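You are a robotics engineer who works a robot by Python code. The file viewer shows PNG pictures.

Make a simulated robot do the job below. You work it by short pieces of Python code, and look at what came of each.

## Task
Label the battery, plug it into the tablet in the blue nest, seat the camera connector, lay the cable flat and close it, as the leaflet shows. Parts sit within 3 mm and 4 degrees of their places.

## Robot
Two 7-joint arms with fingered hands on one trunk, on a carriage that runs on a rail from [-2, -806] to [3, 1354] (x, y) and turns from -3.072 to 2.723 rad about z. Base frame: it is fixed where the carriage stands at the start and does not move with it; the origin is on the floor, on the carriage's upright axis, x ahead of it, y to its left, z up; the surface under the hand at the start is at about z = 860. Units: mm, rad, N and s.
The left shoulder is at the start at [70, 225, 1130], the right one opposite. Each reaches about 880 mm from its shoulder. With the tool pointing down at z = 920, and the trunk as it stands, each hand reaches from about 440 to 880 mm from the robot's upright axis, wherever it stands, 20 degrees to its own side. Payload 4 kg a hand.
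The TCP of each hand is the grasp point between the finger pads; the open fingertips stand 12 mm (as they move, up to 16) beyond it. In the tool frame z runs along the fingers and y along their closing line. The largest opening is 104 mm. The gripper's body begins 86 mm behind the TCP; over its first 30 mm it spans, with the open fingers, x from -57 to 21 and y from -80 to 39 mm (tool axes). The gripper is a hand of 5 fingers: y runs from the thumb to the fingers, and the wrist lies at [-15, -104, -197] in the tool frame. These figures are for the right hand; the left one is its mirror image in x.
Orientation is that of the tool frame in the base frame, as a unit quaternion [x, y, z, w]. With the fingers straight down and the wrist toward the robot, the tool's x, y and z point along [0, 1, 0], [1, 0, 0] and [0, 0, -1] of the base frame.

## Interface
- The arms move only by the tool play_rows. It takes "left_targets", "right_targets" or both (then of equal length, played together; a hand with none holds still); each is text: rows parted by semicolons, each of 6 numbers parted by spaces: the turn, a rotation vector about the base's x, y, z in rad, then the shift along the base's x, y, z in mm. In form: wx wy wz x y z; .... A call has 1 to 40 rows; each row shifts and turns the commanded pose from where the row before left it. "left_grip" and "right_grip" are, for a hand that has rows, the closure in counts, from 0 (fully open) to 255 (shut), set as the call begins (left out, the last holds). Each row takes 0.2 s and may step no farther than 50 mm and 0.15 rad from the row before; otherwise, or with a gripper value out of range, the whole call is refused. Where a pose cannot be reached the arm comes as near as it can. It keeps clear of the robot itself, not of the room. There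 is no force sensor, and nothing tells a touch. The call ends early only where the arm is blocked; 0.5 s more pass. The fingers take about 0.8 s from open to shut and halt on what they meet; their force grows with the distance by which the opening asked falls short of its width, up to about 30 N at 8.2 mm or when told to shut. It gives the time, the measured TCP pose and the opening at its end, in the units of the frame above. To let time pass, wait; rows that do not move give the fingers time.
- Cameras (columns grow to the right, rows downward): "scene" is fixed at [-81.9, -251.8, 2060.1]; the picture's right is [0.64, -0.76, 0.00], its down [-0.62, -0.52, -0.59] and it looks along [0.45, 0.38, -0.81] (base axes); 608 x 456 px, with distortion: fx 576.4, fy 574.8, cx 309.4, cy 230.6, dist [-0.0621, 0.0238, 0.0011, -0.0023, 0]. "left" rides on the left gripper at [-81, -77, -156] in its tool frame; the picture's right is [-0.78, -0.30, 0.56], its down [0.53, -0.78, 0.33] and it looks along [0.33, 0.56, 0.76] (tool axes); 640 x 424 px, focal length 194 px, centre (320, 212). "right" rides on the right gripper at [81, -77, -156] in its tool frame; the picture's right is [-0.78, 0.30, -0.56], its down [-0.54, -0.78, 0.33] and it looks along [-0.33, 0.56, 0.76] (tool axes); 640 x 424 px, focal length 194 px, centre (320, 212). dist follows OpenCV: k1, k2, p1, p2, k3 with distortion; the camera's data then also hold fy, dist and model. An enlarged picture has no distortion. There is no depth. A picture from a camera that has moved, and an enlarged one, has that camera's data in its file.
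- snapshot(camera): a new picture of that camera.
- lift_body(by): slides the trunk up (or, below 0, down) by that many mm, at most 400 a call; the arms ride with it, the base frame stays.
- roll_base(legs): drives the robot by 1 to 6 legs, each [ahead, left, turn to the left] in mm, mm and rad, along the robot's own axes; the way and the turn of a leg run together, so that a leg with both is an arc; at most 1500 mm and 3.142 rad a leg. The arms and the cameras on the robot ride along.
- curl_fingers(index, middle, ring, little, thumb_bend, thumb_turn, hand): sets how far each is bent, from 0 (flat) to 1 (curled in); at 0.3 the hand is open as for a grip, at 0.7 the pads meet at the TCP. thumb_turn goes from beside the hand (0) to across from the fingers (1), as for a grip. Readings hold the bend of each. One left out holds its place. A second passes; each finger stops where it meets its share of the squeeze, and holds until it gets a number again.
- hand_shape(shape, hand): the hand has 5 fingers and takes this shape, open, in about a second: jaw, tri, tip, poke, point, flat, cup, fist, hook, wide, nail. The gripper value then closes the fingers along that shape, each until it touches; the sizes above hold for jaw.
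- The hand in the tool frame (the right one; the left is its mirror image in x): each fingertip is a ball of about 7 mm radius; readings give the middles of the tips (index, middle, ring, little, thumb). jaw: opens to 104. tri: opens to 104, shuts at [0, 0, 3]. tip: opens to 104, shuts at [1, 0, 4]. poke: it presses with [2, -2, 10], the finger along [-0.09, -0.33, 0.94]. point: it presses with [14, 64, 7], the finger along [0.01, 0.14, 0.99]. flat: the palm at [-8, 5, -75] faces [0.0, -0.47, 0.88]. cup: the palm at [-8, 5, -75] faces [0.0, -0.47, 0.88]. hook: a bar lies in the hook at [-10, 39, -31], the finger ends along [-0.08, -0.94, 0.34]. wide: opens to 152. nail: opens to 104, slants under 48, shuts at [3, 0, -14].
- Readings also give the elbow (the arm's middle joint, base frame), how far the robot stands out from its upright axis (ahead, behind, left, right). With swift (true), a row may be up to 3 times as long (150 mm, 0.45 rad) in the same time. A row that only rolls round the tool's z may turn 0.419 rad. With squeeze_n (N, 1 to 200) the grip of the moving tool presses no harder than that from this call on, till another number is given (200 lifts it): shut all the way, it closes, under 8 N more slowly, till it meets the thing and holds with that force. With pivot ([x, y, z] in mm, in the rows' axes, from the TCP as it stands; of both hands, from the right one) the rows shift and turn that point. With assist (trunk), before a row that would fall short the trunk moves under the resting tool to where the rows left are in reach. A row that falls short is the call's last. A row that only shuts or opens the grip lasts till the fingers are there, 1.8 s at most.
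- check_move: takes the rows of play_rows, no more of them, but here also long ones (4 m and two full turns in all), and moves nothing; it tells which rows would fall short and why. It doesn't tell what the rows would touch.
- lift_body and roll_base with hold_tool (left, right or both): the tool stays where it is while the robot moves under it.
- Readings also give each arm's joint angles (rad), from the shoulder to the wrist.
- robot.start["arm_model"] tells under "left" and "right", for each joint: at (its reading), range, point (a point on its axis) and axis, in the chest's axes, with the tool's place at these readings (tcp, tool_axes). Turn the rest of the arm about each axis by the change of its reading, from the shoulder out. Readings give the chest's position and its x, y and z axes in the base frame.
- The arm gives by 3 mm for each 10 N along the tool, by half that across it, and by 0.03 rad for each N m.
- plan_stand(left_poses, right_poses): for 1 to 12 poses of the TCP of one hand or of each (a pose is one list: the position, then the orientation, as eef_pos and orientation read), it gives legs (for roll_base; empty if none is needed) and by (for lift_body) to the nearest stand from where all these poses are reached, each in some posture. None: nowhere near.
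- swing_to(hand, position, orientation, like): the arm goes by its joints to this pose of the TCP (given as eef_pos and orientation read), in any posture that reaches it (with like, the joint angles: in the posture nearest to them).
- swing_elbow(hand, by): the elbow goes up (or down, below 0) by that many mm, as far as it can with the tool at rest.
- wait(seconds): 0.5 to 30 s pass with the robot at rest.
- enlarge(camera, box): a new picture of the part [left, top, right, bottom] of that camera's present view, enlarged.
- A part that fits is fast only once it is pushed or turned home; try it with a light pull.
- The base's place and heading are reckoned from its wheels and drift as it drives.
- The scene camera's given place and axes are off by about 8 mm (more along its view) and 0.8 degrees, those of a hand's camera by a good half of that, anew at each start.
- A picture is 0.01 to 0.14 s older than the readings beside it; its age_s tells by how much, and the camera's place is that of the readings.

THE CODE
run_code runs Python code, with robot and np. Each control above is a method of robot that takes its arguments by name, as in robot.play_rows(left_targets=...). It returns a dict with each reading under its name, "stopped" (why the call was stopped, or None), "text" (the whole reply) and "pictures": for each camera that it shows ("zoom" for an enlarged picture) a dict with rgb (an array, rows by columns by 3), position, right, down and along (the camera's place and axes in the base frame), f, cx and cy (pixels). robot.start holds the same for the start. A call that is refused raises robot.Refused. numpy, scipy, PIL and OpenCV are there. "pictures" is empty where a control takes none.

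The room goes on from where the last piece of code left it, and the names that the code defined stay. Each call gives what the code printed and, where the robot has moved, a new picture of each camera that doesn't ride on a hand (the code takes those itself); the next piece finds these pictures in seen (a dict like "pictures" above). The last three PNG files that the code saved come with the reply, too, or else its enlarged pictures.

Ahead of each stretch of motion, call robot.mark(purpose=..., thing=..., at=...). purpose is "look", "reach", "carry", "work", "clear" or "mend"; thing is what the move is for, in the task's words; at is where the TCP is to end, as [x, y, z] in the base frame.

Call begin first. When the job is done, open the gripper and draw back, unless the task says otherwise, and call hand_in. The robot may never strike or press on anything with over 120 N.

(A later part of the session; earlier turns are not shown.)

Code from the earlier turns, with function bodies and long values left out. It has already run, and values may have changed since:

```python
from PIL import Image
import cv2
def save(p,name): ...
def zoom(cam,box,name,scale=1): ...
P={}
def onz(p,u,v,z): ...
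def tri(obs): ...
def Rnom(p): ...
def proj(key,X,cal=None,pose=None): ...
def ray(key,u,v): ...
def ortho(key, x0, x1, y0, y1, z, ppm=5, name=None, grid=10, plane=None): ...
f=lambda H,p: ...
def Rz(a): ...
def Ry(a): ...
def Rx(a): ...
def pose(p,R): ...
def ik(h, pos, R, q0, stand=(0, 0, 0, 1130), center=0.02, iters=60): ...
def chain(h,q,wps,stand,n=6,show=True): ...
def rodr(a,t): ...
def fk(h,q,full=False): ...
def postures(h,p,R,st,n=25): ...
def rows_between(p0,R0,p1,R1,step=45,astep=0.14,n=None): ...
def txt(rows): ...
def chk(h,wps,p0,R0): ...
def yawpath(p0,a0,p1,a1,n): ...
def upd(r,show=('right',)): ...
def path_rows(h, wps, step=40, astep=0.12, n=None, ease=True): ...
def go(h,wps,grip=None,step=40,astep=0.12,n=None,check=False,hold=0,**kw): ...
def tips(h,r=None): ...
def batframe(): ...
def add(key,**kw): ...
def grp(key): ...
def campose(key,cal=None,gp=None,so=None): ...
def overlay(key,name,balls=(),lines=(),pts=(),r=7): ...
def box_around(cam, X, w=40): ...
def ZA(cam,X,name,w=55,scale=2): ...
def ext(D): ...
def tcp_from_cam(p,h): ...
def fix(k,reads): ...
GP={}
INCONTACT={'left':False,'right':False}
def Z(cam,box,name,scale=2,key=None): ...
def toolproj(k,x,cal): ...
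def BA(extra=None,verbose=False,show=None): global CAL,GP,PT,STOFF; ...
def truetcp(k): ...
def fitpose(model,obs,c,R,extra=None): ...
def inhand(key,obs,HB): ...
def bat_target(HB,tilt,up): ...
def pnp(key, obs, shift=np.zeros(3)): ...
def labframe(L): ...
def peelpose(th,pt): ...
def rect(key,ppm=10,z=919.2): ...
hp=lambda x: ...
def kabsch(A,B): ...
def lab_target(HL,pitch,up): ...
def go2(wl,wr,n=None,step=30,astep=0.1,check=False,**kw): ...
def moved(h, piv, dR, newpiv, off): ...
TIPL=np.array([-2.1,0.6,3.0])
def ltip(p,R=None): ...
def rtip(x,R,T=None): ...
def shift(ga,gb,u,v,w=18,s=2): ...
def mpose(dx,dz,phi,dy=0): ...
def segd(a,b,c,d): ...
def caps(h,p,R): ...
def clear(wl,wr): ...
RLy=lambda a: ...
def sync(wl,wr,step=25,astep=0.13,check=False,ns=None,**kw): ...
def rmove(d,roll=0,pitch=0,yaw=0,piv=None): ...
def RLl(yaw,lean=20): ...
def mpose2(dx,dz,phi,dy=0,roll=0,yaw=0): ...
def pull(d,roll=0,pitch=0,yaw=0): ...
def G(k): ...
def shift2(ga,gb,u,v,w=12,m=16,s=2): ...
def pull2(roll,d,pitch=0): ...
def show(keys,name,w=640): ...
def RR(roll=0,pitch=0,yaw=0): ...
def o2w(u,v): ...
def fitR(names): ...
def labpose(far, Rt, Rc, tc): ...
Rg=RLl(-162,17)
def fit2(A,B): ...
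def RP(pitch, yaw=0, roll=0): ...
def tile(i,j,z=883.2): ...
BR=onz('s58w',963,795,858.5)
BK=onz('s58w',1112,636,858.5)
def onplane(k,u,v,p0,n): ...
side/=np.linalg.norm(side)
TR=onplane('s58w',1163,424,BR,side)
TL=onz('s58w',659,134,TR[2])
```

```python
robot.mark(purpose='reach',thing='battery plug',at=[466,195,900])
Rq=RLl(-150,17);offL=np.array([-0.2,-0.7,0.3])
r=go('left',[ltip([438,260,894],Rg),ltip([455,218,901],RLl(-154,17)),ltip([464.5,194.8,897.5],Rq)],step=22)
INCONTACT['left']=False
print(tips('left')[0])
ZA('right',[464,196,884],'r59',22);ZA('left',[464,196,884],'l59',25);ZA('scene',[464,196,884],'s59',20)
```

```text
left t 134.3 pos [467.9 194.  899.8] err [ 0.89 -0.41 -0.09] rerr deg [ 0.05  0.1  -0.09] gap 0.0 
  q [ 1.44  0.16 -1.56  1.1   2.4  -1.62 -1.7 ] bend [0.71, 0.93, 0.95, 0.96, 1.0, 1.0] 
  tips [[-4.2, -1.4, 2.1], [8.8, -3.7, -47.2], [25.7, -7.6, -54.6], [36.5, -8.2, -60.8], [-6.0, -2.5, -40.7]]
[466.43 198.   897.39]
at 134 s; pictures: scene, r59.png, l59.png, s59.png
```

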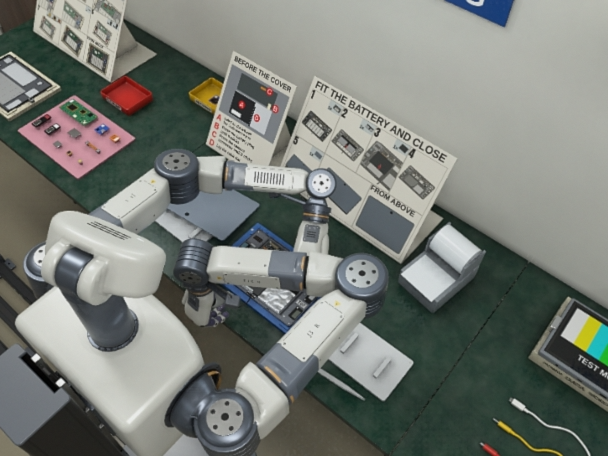

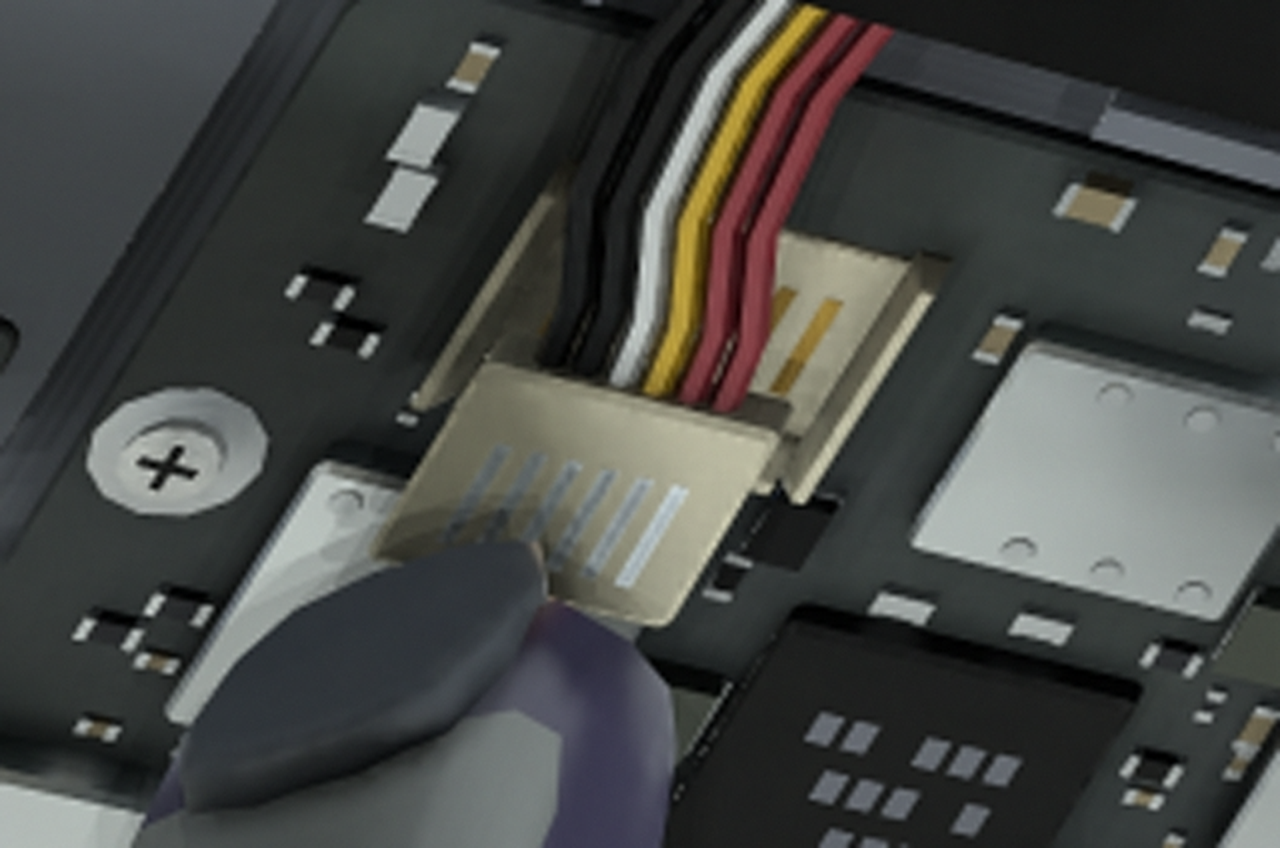

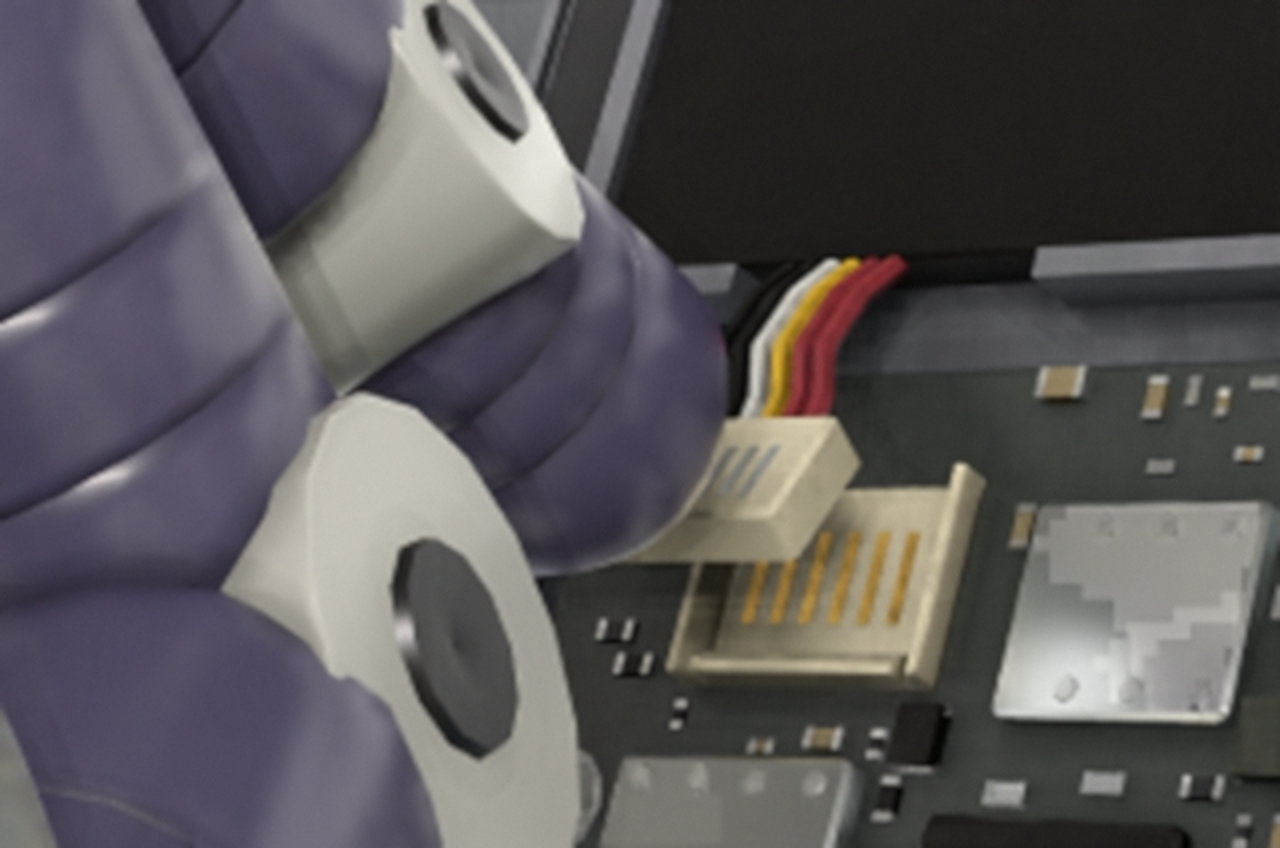

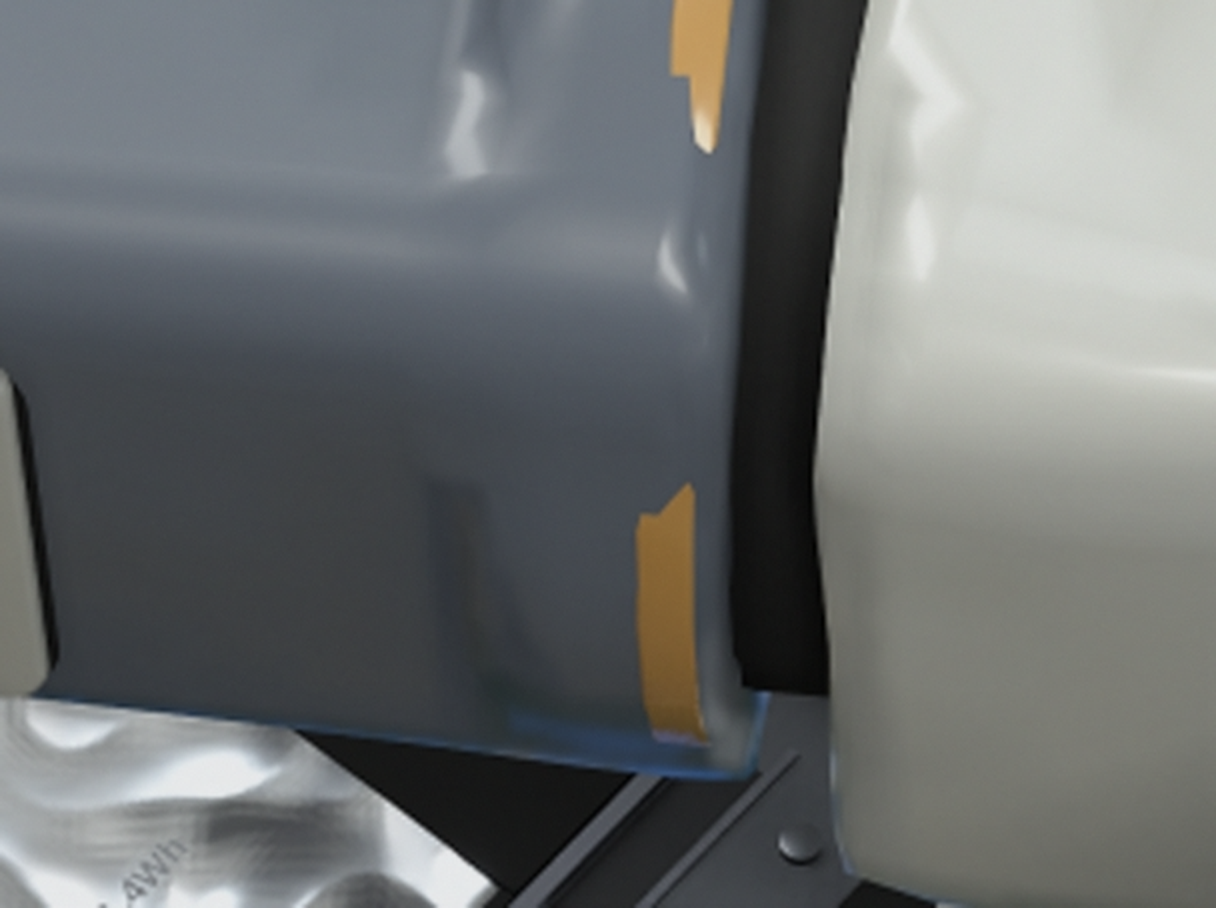

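```python
GP[grp('r59')]=GP[grp('r58')]
for n,o in dict(plugNL=[('r59',778,433),('l59',833,418)],plugFL=[('r59',668,624),('l59',775,518)],sockNL=[('r59',932,283),('l59',960,465)],sockFL=[('r59',797,498),('l59',922,668)],shield=[('r59',1035,347),('l59',1040,507)],ball=[('r59',445,765),('l59',565,410)]).items(): print(n,*tri(o))
print('plug NR',onz('r59',487,365,884.2),'sock FR',onz('r59',418,403,877.2))
print('ball by left only',onz('l59',565,410,897.2))
```

```text
plugNL [461.99 200.68 882.31] [0.95 0.95]
plugFL [467.38 200.87 884.52] [1.04 1.04]
sockNL [461.3  202.71 876.32] [0.96 0.96]
sockFL [470.23 202.9  876.36] [1.31 1.31]
shield [463.06 206.9  875.95] [1. 1.]
ball [466.13 196.46 892.31] [0.37 0.37]
plug NR [461.01 190.86 884.2 ] sock FR [470.47 189.57 877.2 ]
ball by left only [468.5 201.7 897.2]
at 134 s; pictures: none, as the robot has not moved
```

```python
PT['nq1']=onz('r59',1035,347,877.8);PT['nq2']=onz('r59',915,545,877.8);PT['nq3']=onz('r59',1096,203,877);PT['nq4']=onz('r59',797,498,877.4)
pnp('l59',dict(nq1=(1040,505),nq2=(996,715),nq3=(1060,380),nq4=(922,668)))
for n,o in dict(plugNL=[('r59',778,433),('l59',833,418)],plugFL=[('r59',668,624),('l59',775,518)],sockNL=[('r59',932,283),('l59',960,465)],sockFL=[('r59',797,498),('l59',922,668)],sockFR=[('r59',418,403),('l59',676,662)],ball=[('r59',445,765),('l59',565,410)]).items(): print(n,*tri(o))
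for z in (895,897,899): print(z,onz('l59',565,410,z),onz('r59',445,765,z),onz('r59',440,850,z))
ZA('right',[466,196,897],'r59b',30);GP[grp('r59b')]=GP[grp('r58')]
im=Image.open('r59b.png').convert('RGB');from PIL import ImageDraw;dr=ImageDraw.Draw(im)
for X,c in (([464.5,194.8,897.5],'red'),(tips('left')[0],'yellow')):
    u=proj('r59b',X);o,_=campose('r59b');rr=7/np.linalg.norm(np.array(X)-o)*P['r59b']['f']*2
    ph=np.random.randn(3000,3);ph=ph/np.linalg.norm(ph,axis=1)[:,None]*7+X;U=proj('r59b',ph);hull=cv2.convexHull(U.astype(np.float32))[:,0];dr.line([tuple(p) for p in hull]+[tuple(hull[0])],fill=c,width=2)
im.save('r59b.png')
```

```text
l59 pnp px [ 8.3 17.8  9.8 26.1] [-0.3  -1.56  2.  ]
plugNL [461.29 199.79 883.92] [0.14 0.14]
plugFL [466.68 199.98 886.11] [0.06 0.06]
sockNL [460.61 201.81 877.94] [0.12 0.12]
sockFL [469.53 202.   877.96] [0.21 0.21]
sockFR [469.45 189.56 878.18] [0.03 0.03]
ball [465.43 195.61 893.91] [0.74 0.74]
895 [466.13 195.77 895.  ] [463.43 196.12 895.  ] [466.4  197.35 895.  ]
897 [467.13 197.74 897.  ] [461.16 196.08 897.  ] [464.09 197.29 897.  ]
899 [468.13 199.7  899.  ] [458.88 196.03 899.  ] [461.78 197.23 899.  ]
at 134 s; pictures: r59b.png
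```

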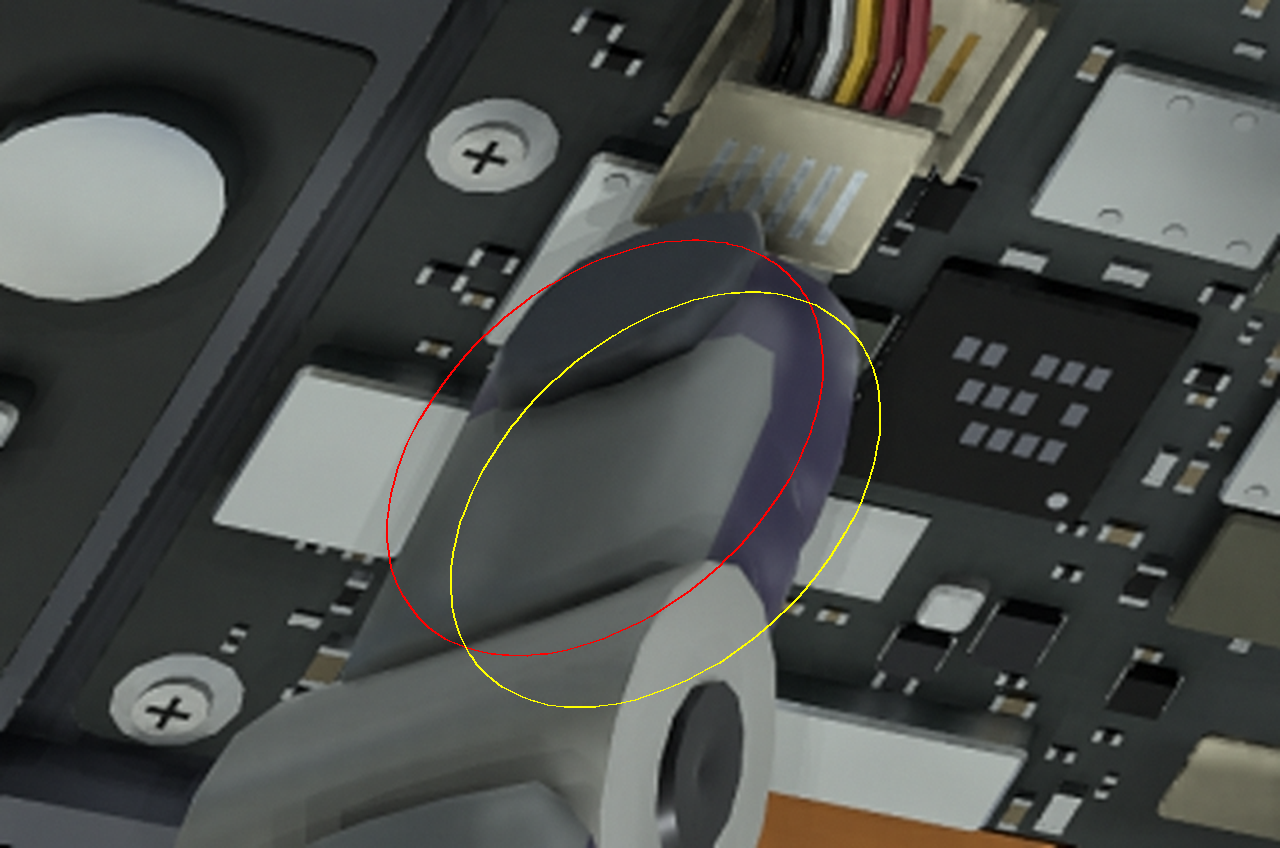

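```python
robot.mark(purpose='work',thing='battery plug',at=[468,194,884])
r=sync([ltip([464.6,194.0,891],Rq),ltip([465.6,194.0,885.5],Rq),ltip([465.8,194.0,880.3],Rq)],[None]*3,ns=[1,2,3])
INCONTACT['left']=True
print(tips('left')[0])
ZA('right',[464,196,880],'r60',22);ZA('left',[464,196,880],'l60',25)
```

```text
left t 135.6 pos [468.8 193.  888.3] err [ 0.49 -0.61  5.61] rerr deg [-0.18  0.13  0.09] gap 0.0 
  q [ 1.42  0.15 -1.58  1.07  2.39 -1.61 -1.73] bend [0.71, 0.93, 0.95, 0.96, 1.0, 1.0] 
  tips [[-3.1, -0.4, 3.0], [8.8, -3.7, -47.2], [25.7, -7.6, -54.6], [36.5, -8.2, -60.8], [-6.0, -2.5, -40.7]]
right t 135.6 pos [293.4 269.8 902.3] err [-1.1 -1.9  1.7] rerr deg [-0.08  0.    0.23] gap 24.0 
  q [ 1.59  0.09 -1.62  2.23 -1.59  1.53  2.19] bend [0.66, 0.72, 1.0, 1.0, 0.58, 1.0] 
  tips [[5.7, 11.8, 3.6], [-9.9, 2.5, 0.5], [-24.9, -3.8, -65.6], [-36.7, -5.8, -70.4], [-1.1, -25.8, 2.6]]
[466.81 195.42 885.31]
at 136 s; pictures: scene, r60.png, l60.png
```

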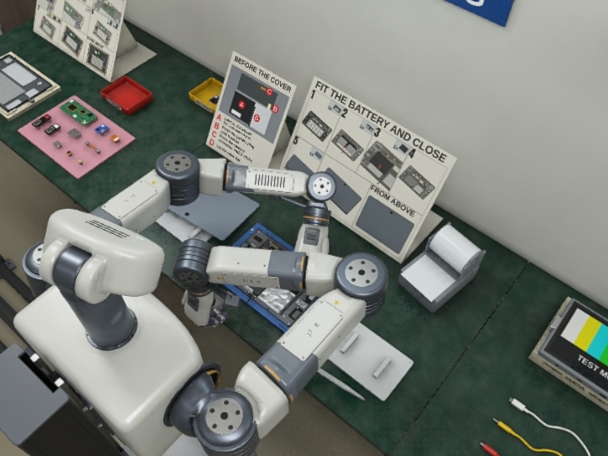

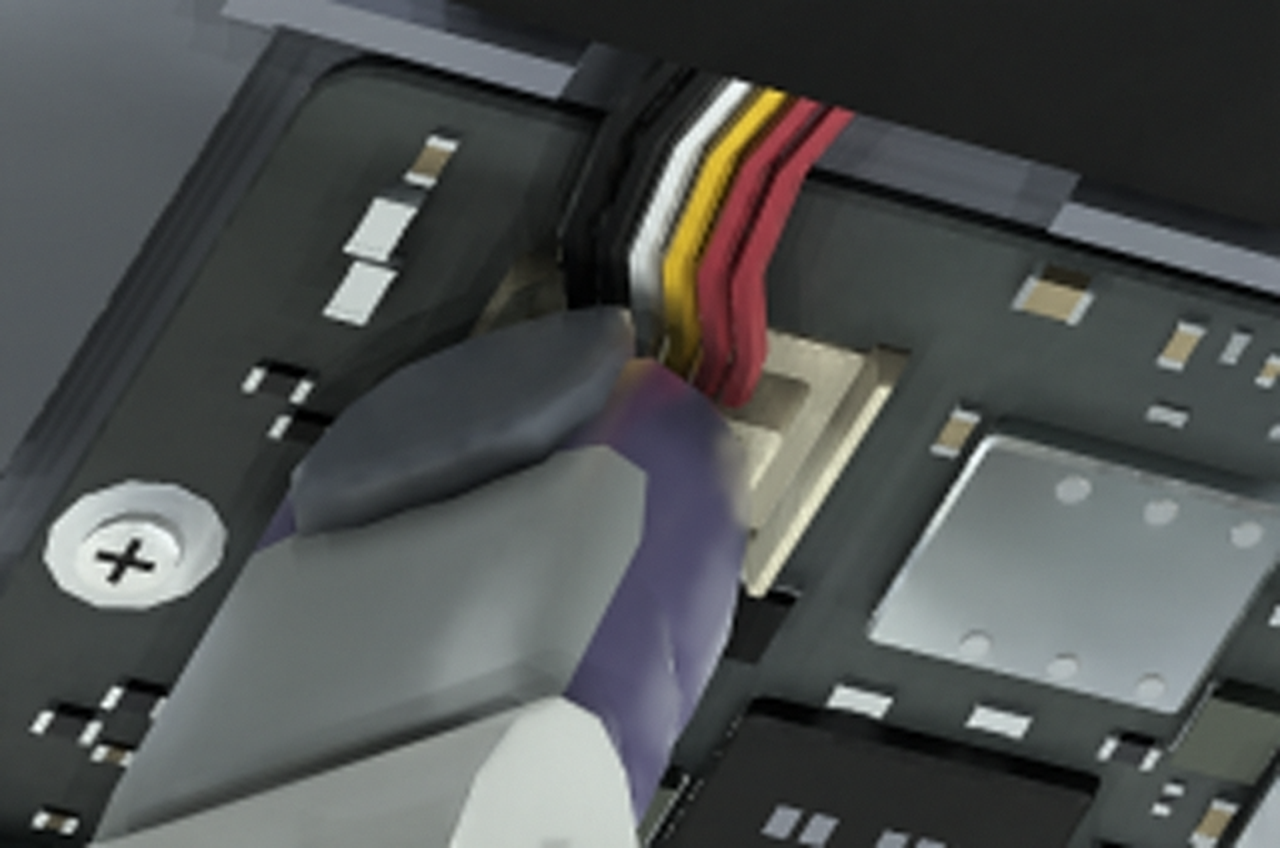

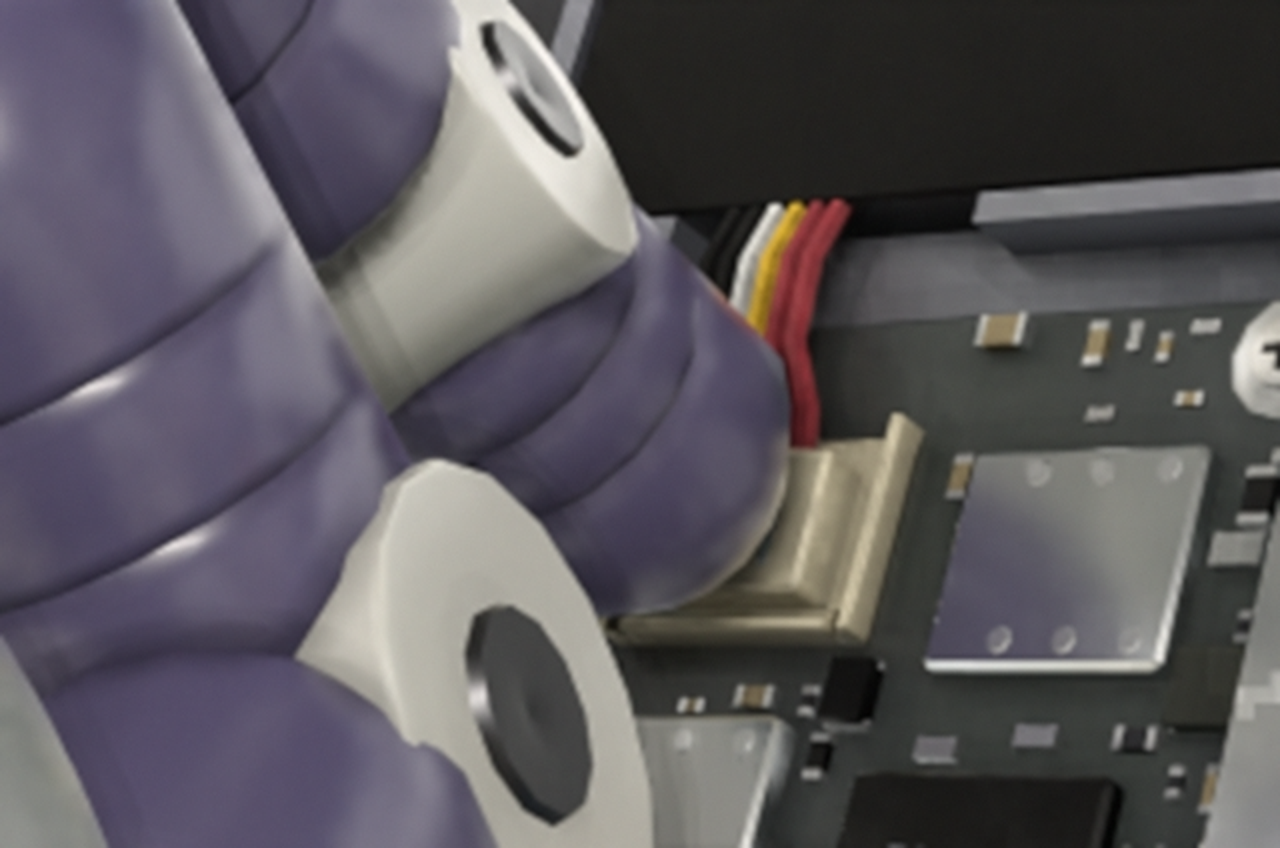

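```python
robot.mark(purpose='reach',thing='camera connector',at=[503,233,900])
r=go('left',[ltip([466.5,195,893],Rq),ltip([485,215,901],Rq),ltip([500,233,898.5],Rq)],step=20)
INCONTACT['left']=False
print(tips('left')[0])
ZA('right',[464,196,880],'r61',22);ZA('right',[500,236,884],'r61c',22);ZA('left',[500,236,884],'l61',25)
```

```text
left t 137.1 pos [502.7 231.9 900.5] err [ 0.19 -0.71 -0.39] rerr deg [-0.08  0.07  0.08] gap 0.0 
  q [ 1.44  0.17 -1.55  0.94  2.37 -1.75 -1.8 ] bend [0.71, 0.93, 0.95, 0.96, 1.0, 1.0] 
  tips [[-1.8, 0.5, 3.1], [8.8, -3.7, -47.2], [25.7, -7.6, -54.6], [36.5, -8.2, -60.8], [-6.0, -2.5, -40.7]]
[500.6  232.76 897.68]
at 137 s; pictures: scene, r61.png, r61c.png, l61.png
```

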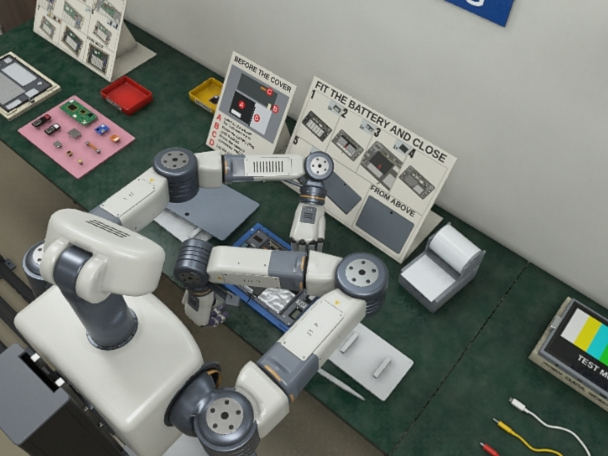

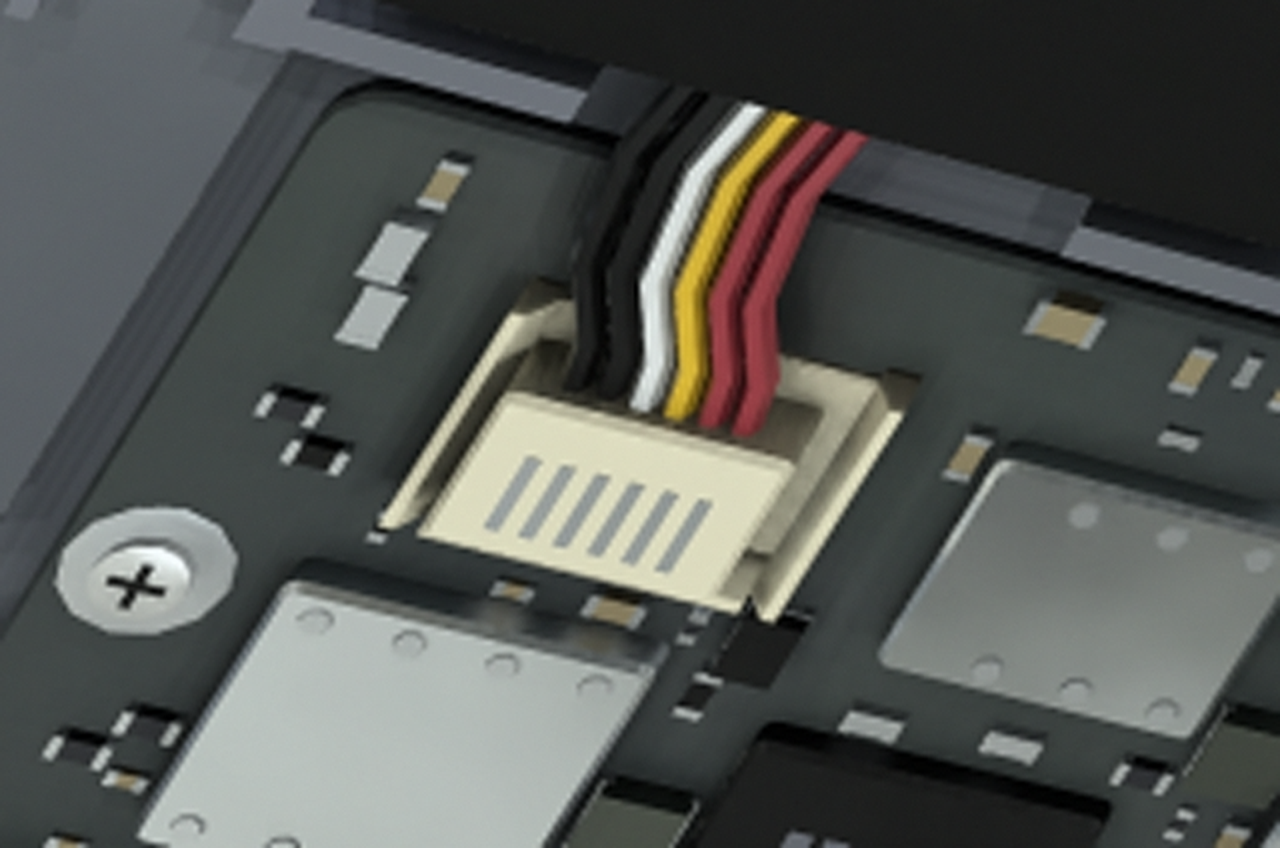

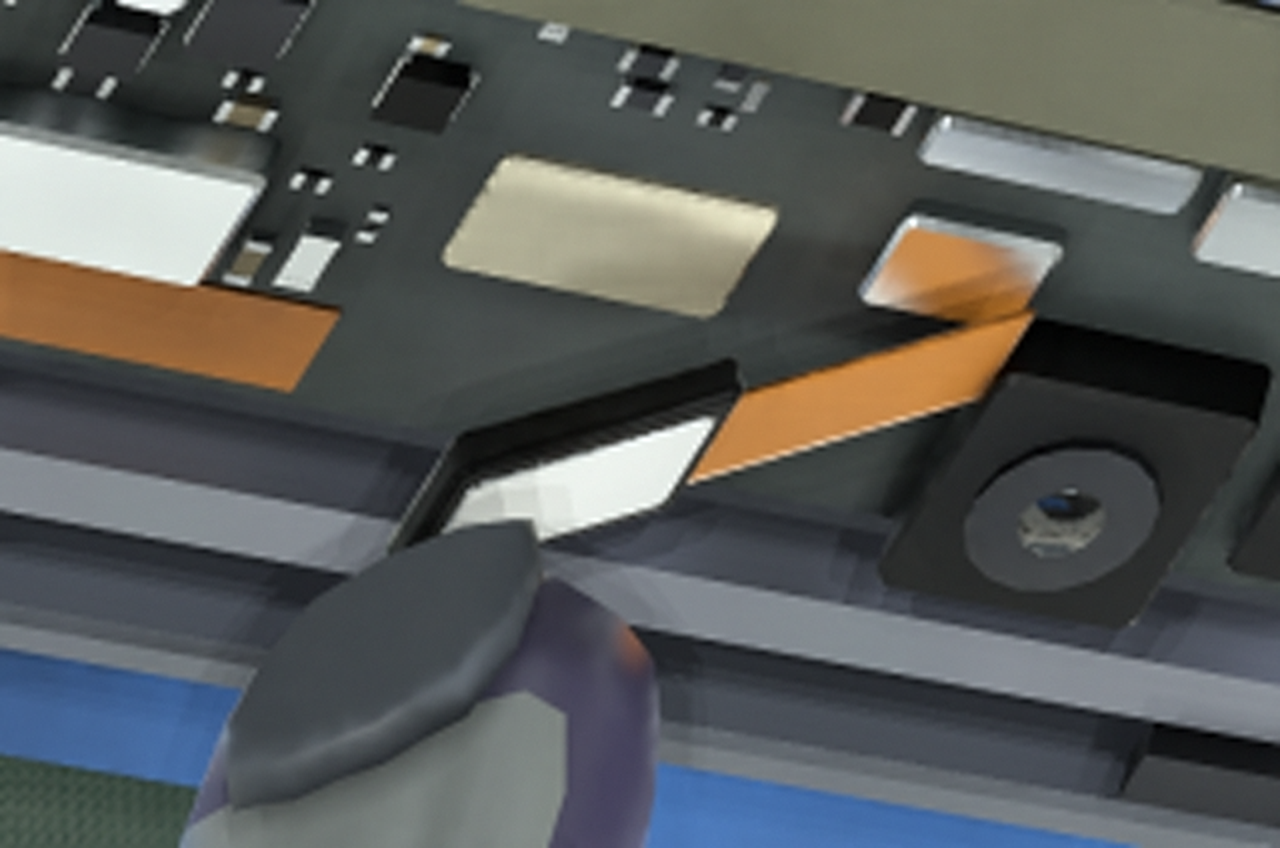

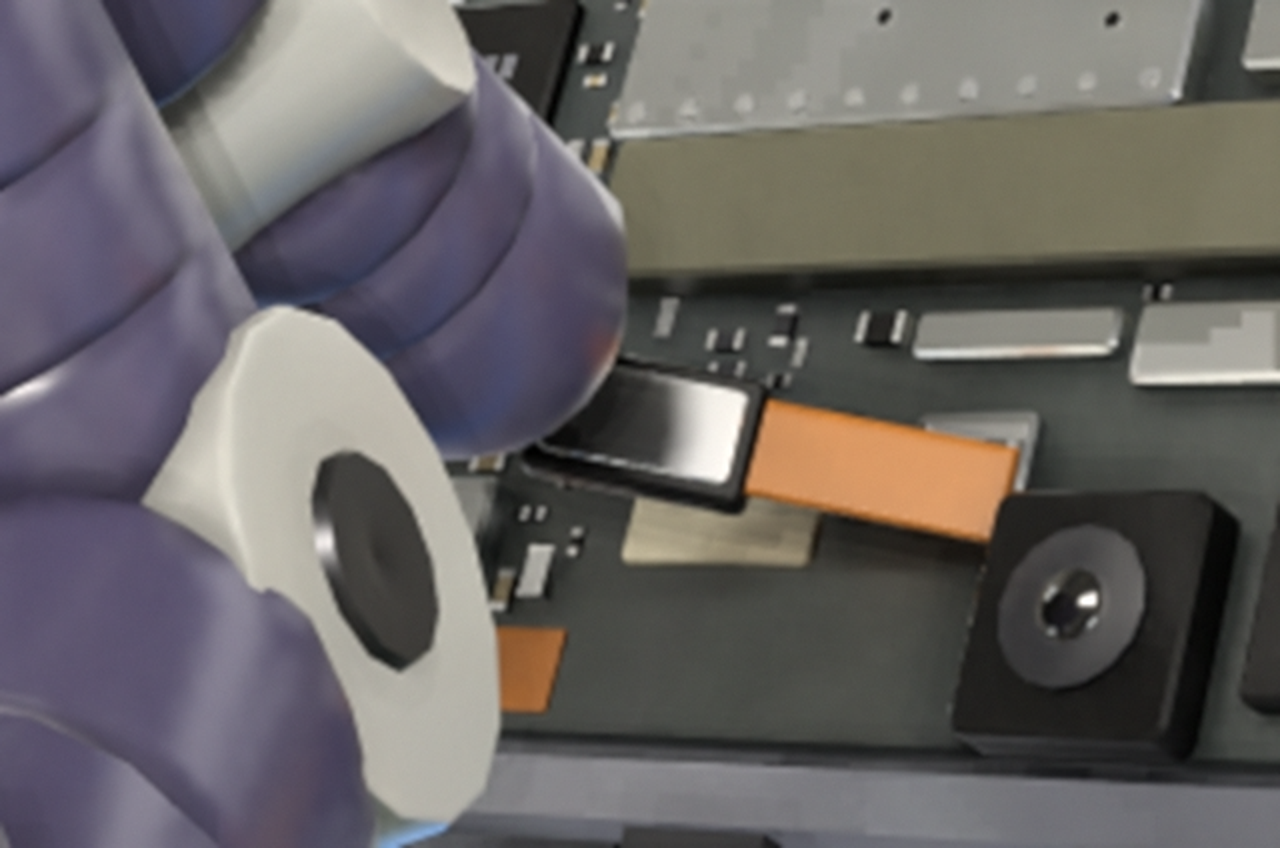

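```python
X=np.array([501,235,882.])
ZA('right',X,'r62c',w=45); ZA('left',X,'l62c',w=55); ZA('scene',X,'s62c',w=40)
print(tips('left')[0], TIPL, offL)
for k in ['r62c','l62c','s62c']:
    print(k, proj(k,np.array([[501,233.3,885.7],[501.5,232,876],tips('left')[0]])).round())
```

```text
[500.6  232.76 897.68] [-2.1  0.6  3. ] [-0.2 -0.7  0.3]
r62c [[578. 495.]
 [612. 360.]
 [499. 676.]]
l62c [[613. 417.]
 [663. 468.]
 [526. 354.]]
s62c [[617. 460.]
 [625. 496.]
 [618. 423.]]
at 137 s; pictures: r62c.png, l62c.png, s62c.png
```

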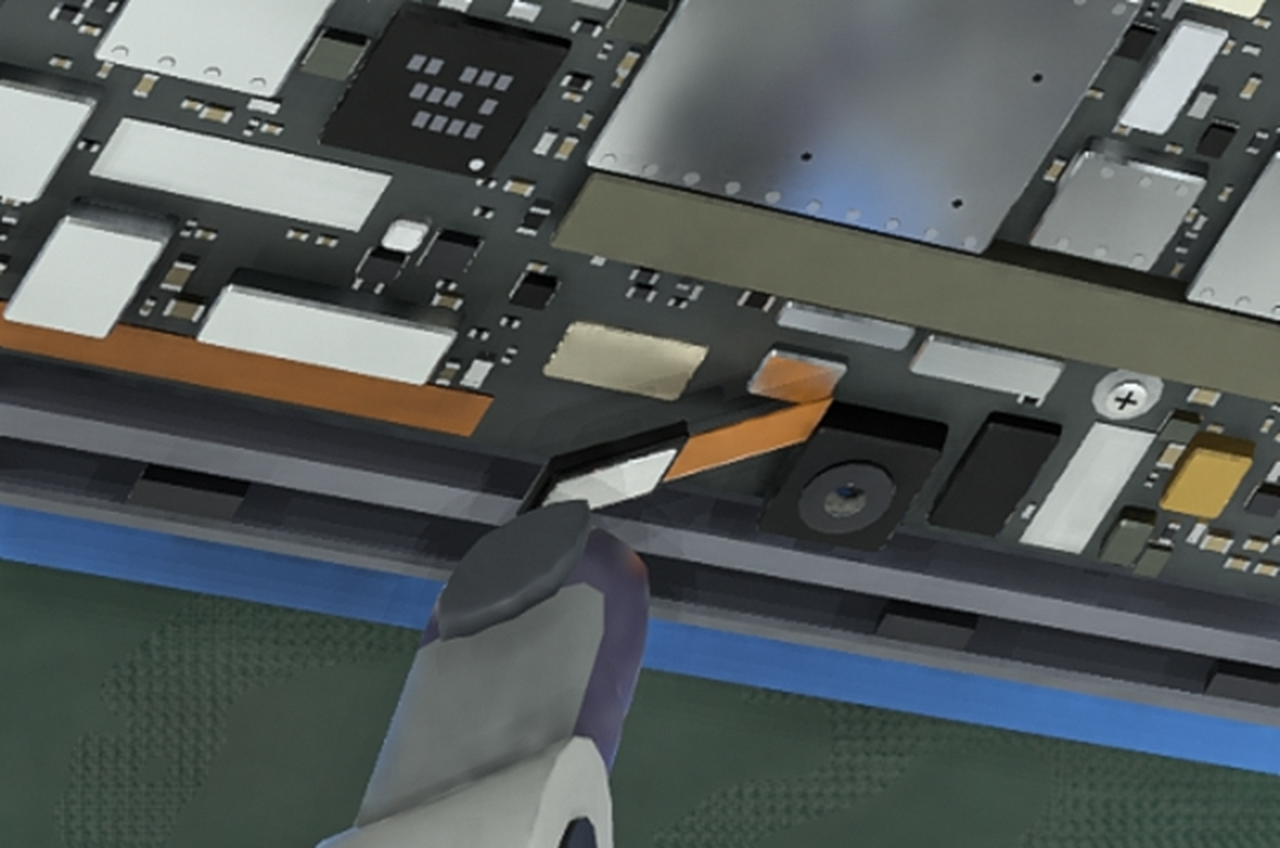

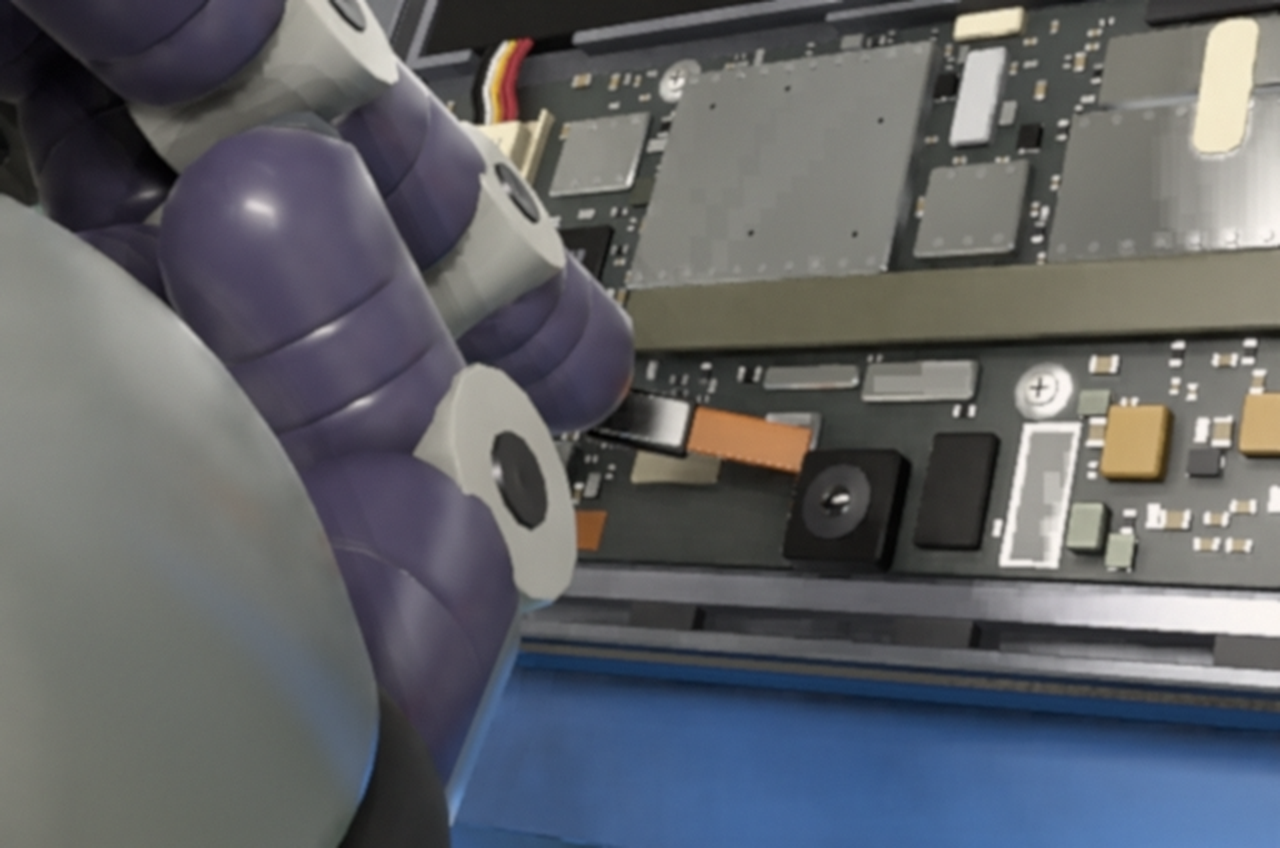

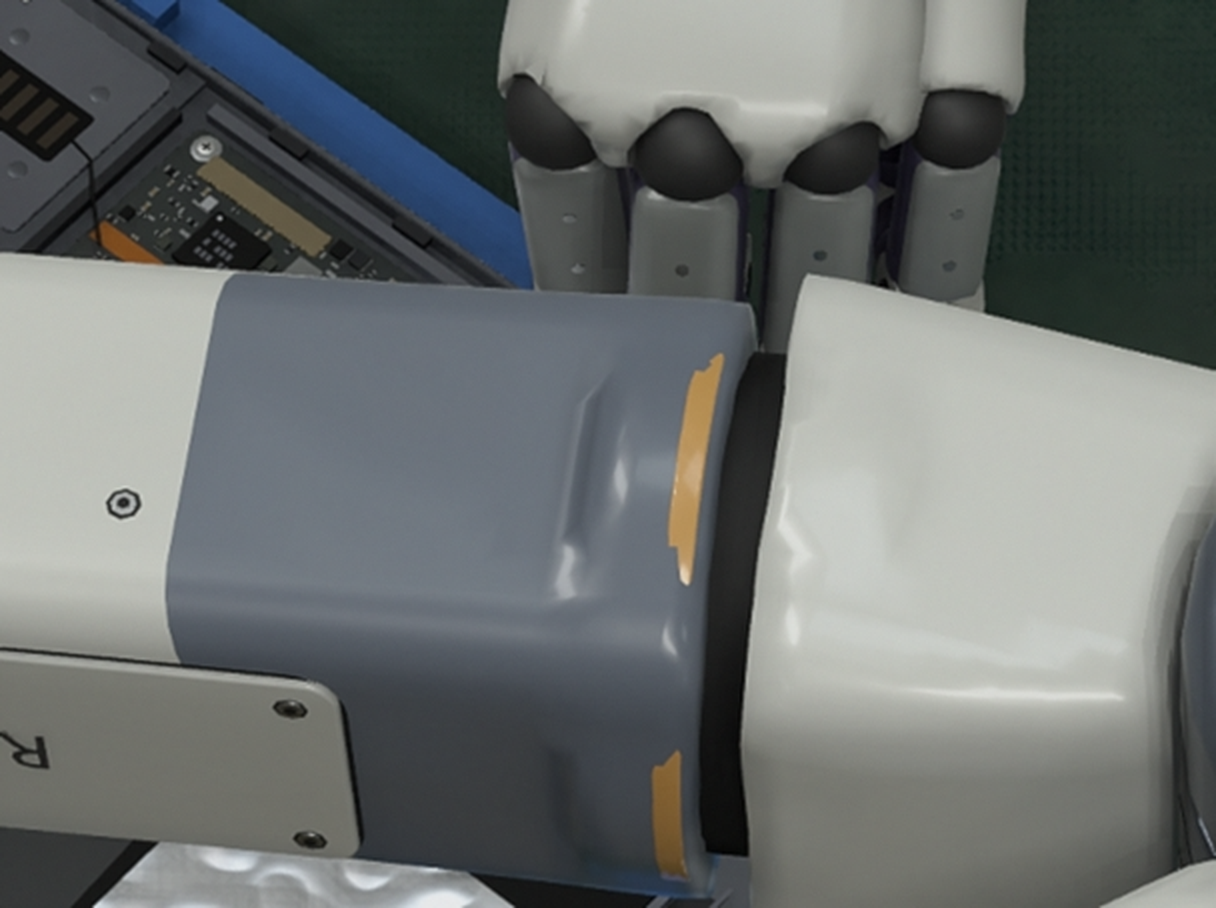

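```python
robot.mark(purpose='work',thing='camera connector',at=list(ltip((500.6,231.3,880.5),Rq)[0]))
wps=[ltip((500.3,232.6,892),Rq),ltip((500.5,231.7,887),Rq),ltip((500.6,231.3,883.5),Rq),ltip((500.6,231.3,880.5),Rq)]
r=go('left',wps,step=7)
print(tips('left')[0])
INCONTACT['left']=True
ZA('right',X,'r63c',w=45); ZA('left',X,'l63c',w=55)
```

```text
left t 138.2 pos [502.  231.6 886.9] err [-1.11  0.69  4.01] rerr deg [-0.08  0.07  0.08] gap 0.0 
  q [ 1.43  0.16 -1.59  0.93  2.4  -1.73 -1.83] bend [0.71, 0.93, 0.95, 0.96, 1.0, 1.0] 
  tips [[-1.8, 0.5, 3.1], [8.8, -3.7, -47.2], [25.7, -7.6, -54.6], [36.5, -8.2, -60.8], [-6.0, -2.5, -40.7]]
[499.9  232.46 884.08]
at 138 s; pictures: scene, r63c.png, l63c.png
```

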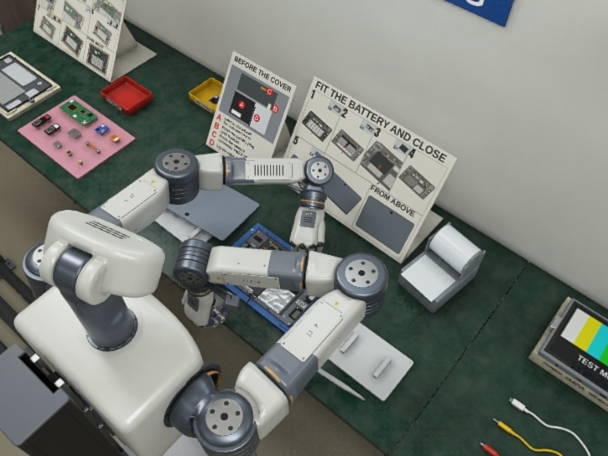

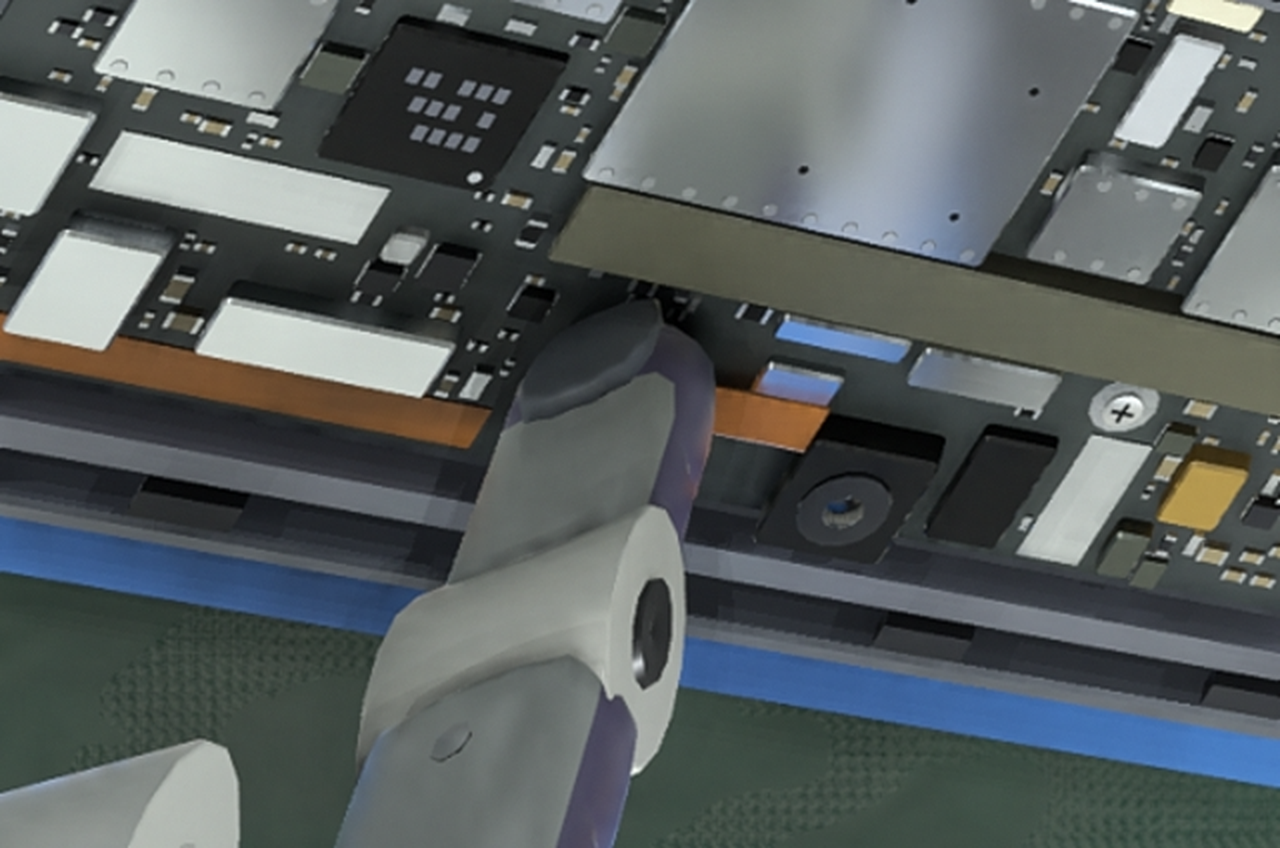

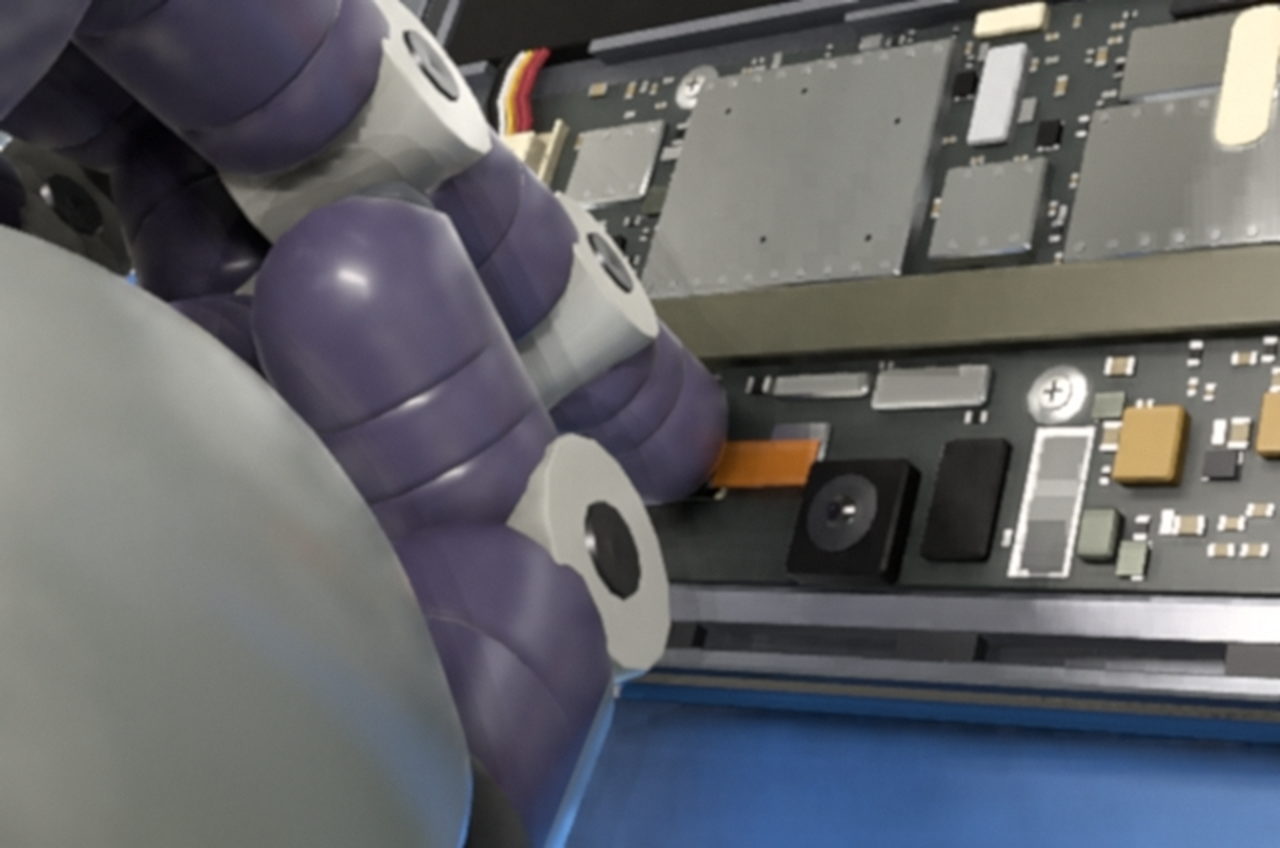

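```python
r=go('left',[ltip((500.6,231.3,879.7),Rq)],hold=1)
print(tips('left')[0])
robot.mark(purpose='clear',thing='camera connector',at=list(ltip((502,233,915),Rq)[0]))
r=go('left',[ltip((500.6,231.5,890),Rq),ltip((502,233,915),Rq)],step=15)
INCONTACT['left']=False
ZA('right',X,'r64c',w=45); ZA('left',X,'l64c',w=55)
```

```text
left t 138.7 pos [501.9 231.5 886.8] err [-1.21  0.59  4.71] rerr deg [-0.08  0.07  0.08] gap 0.0 
  q [ 1.43  0.16 -1.59  0.93  2.4  -1.73 -1.83] bend [0.71, 0.93, 0.95, 0.96, 1.0, 1.0] 
  tips [[-1.8, 0.5, 3.1], [8.8, -3.7, -47.2], [25.7, -7.6, -54.6], [36.5, -8.2, -60.8], [-6.0, -2.5, -40.7]]
[499.8  232.36 883.98]
left t 140.0 pos [504.2 233.  918. ] err [-0.31  0.39  0.61] rerr deg [-0.02  0.17  0.07] gap 0.0 
  q [ 1.47  0.18 -1.55  0.95  2.4  -1.76 -1.78] bend [0.71, 0.93, 0.95, 0.96, 1.0, 1.0] 
  tips [[-2.4, 0.7, 2.9], [8.8, -3.7, -47.2], [25.7, -7.6, -54.6], [36.5, -8.2, -60.8], [-6.0, -2.5, -40.7]]
at 140 s; pictures: scene, r64c.png, l64c.png
```

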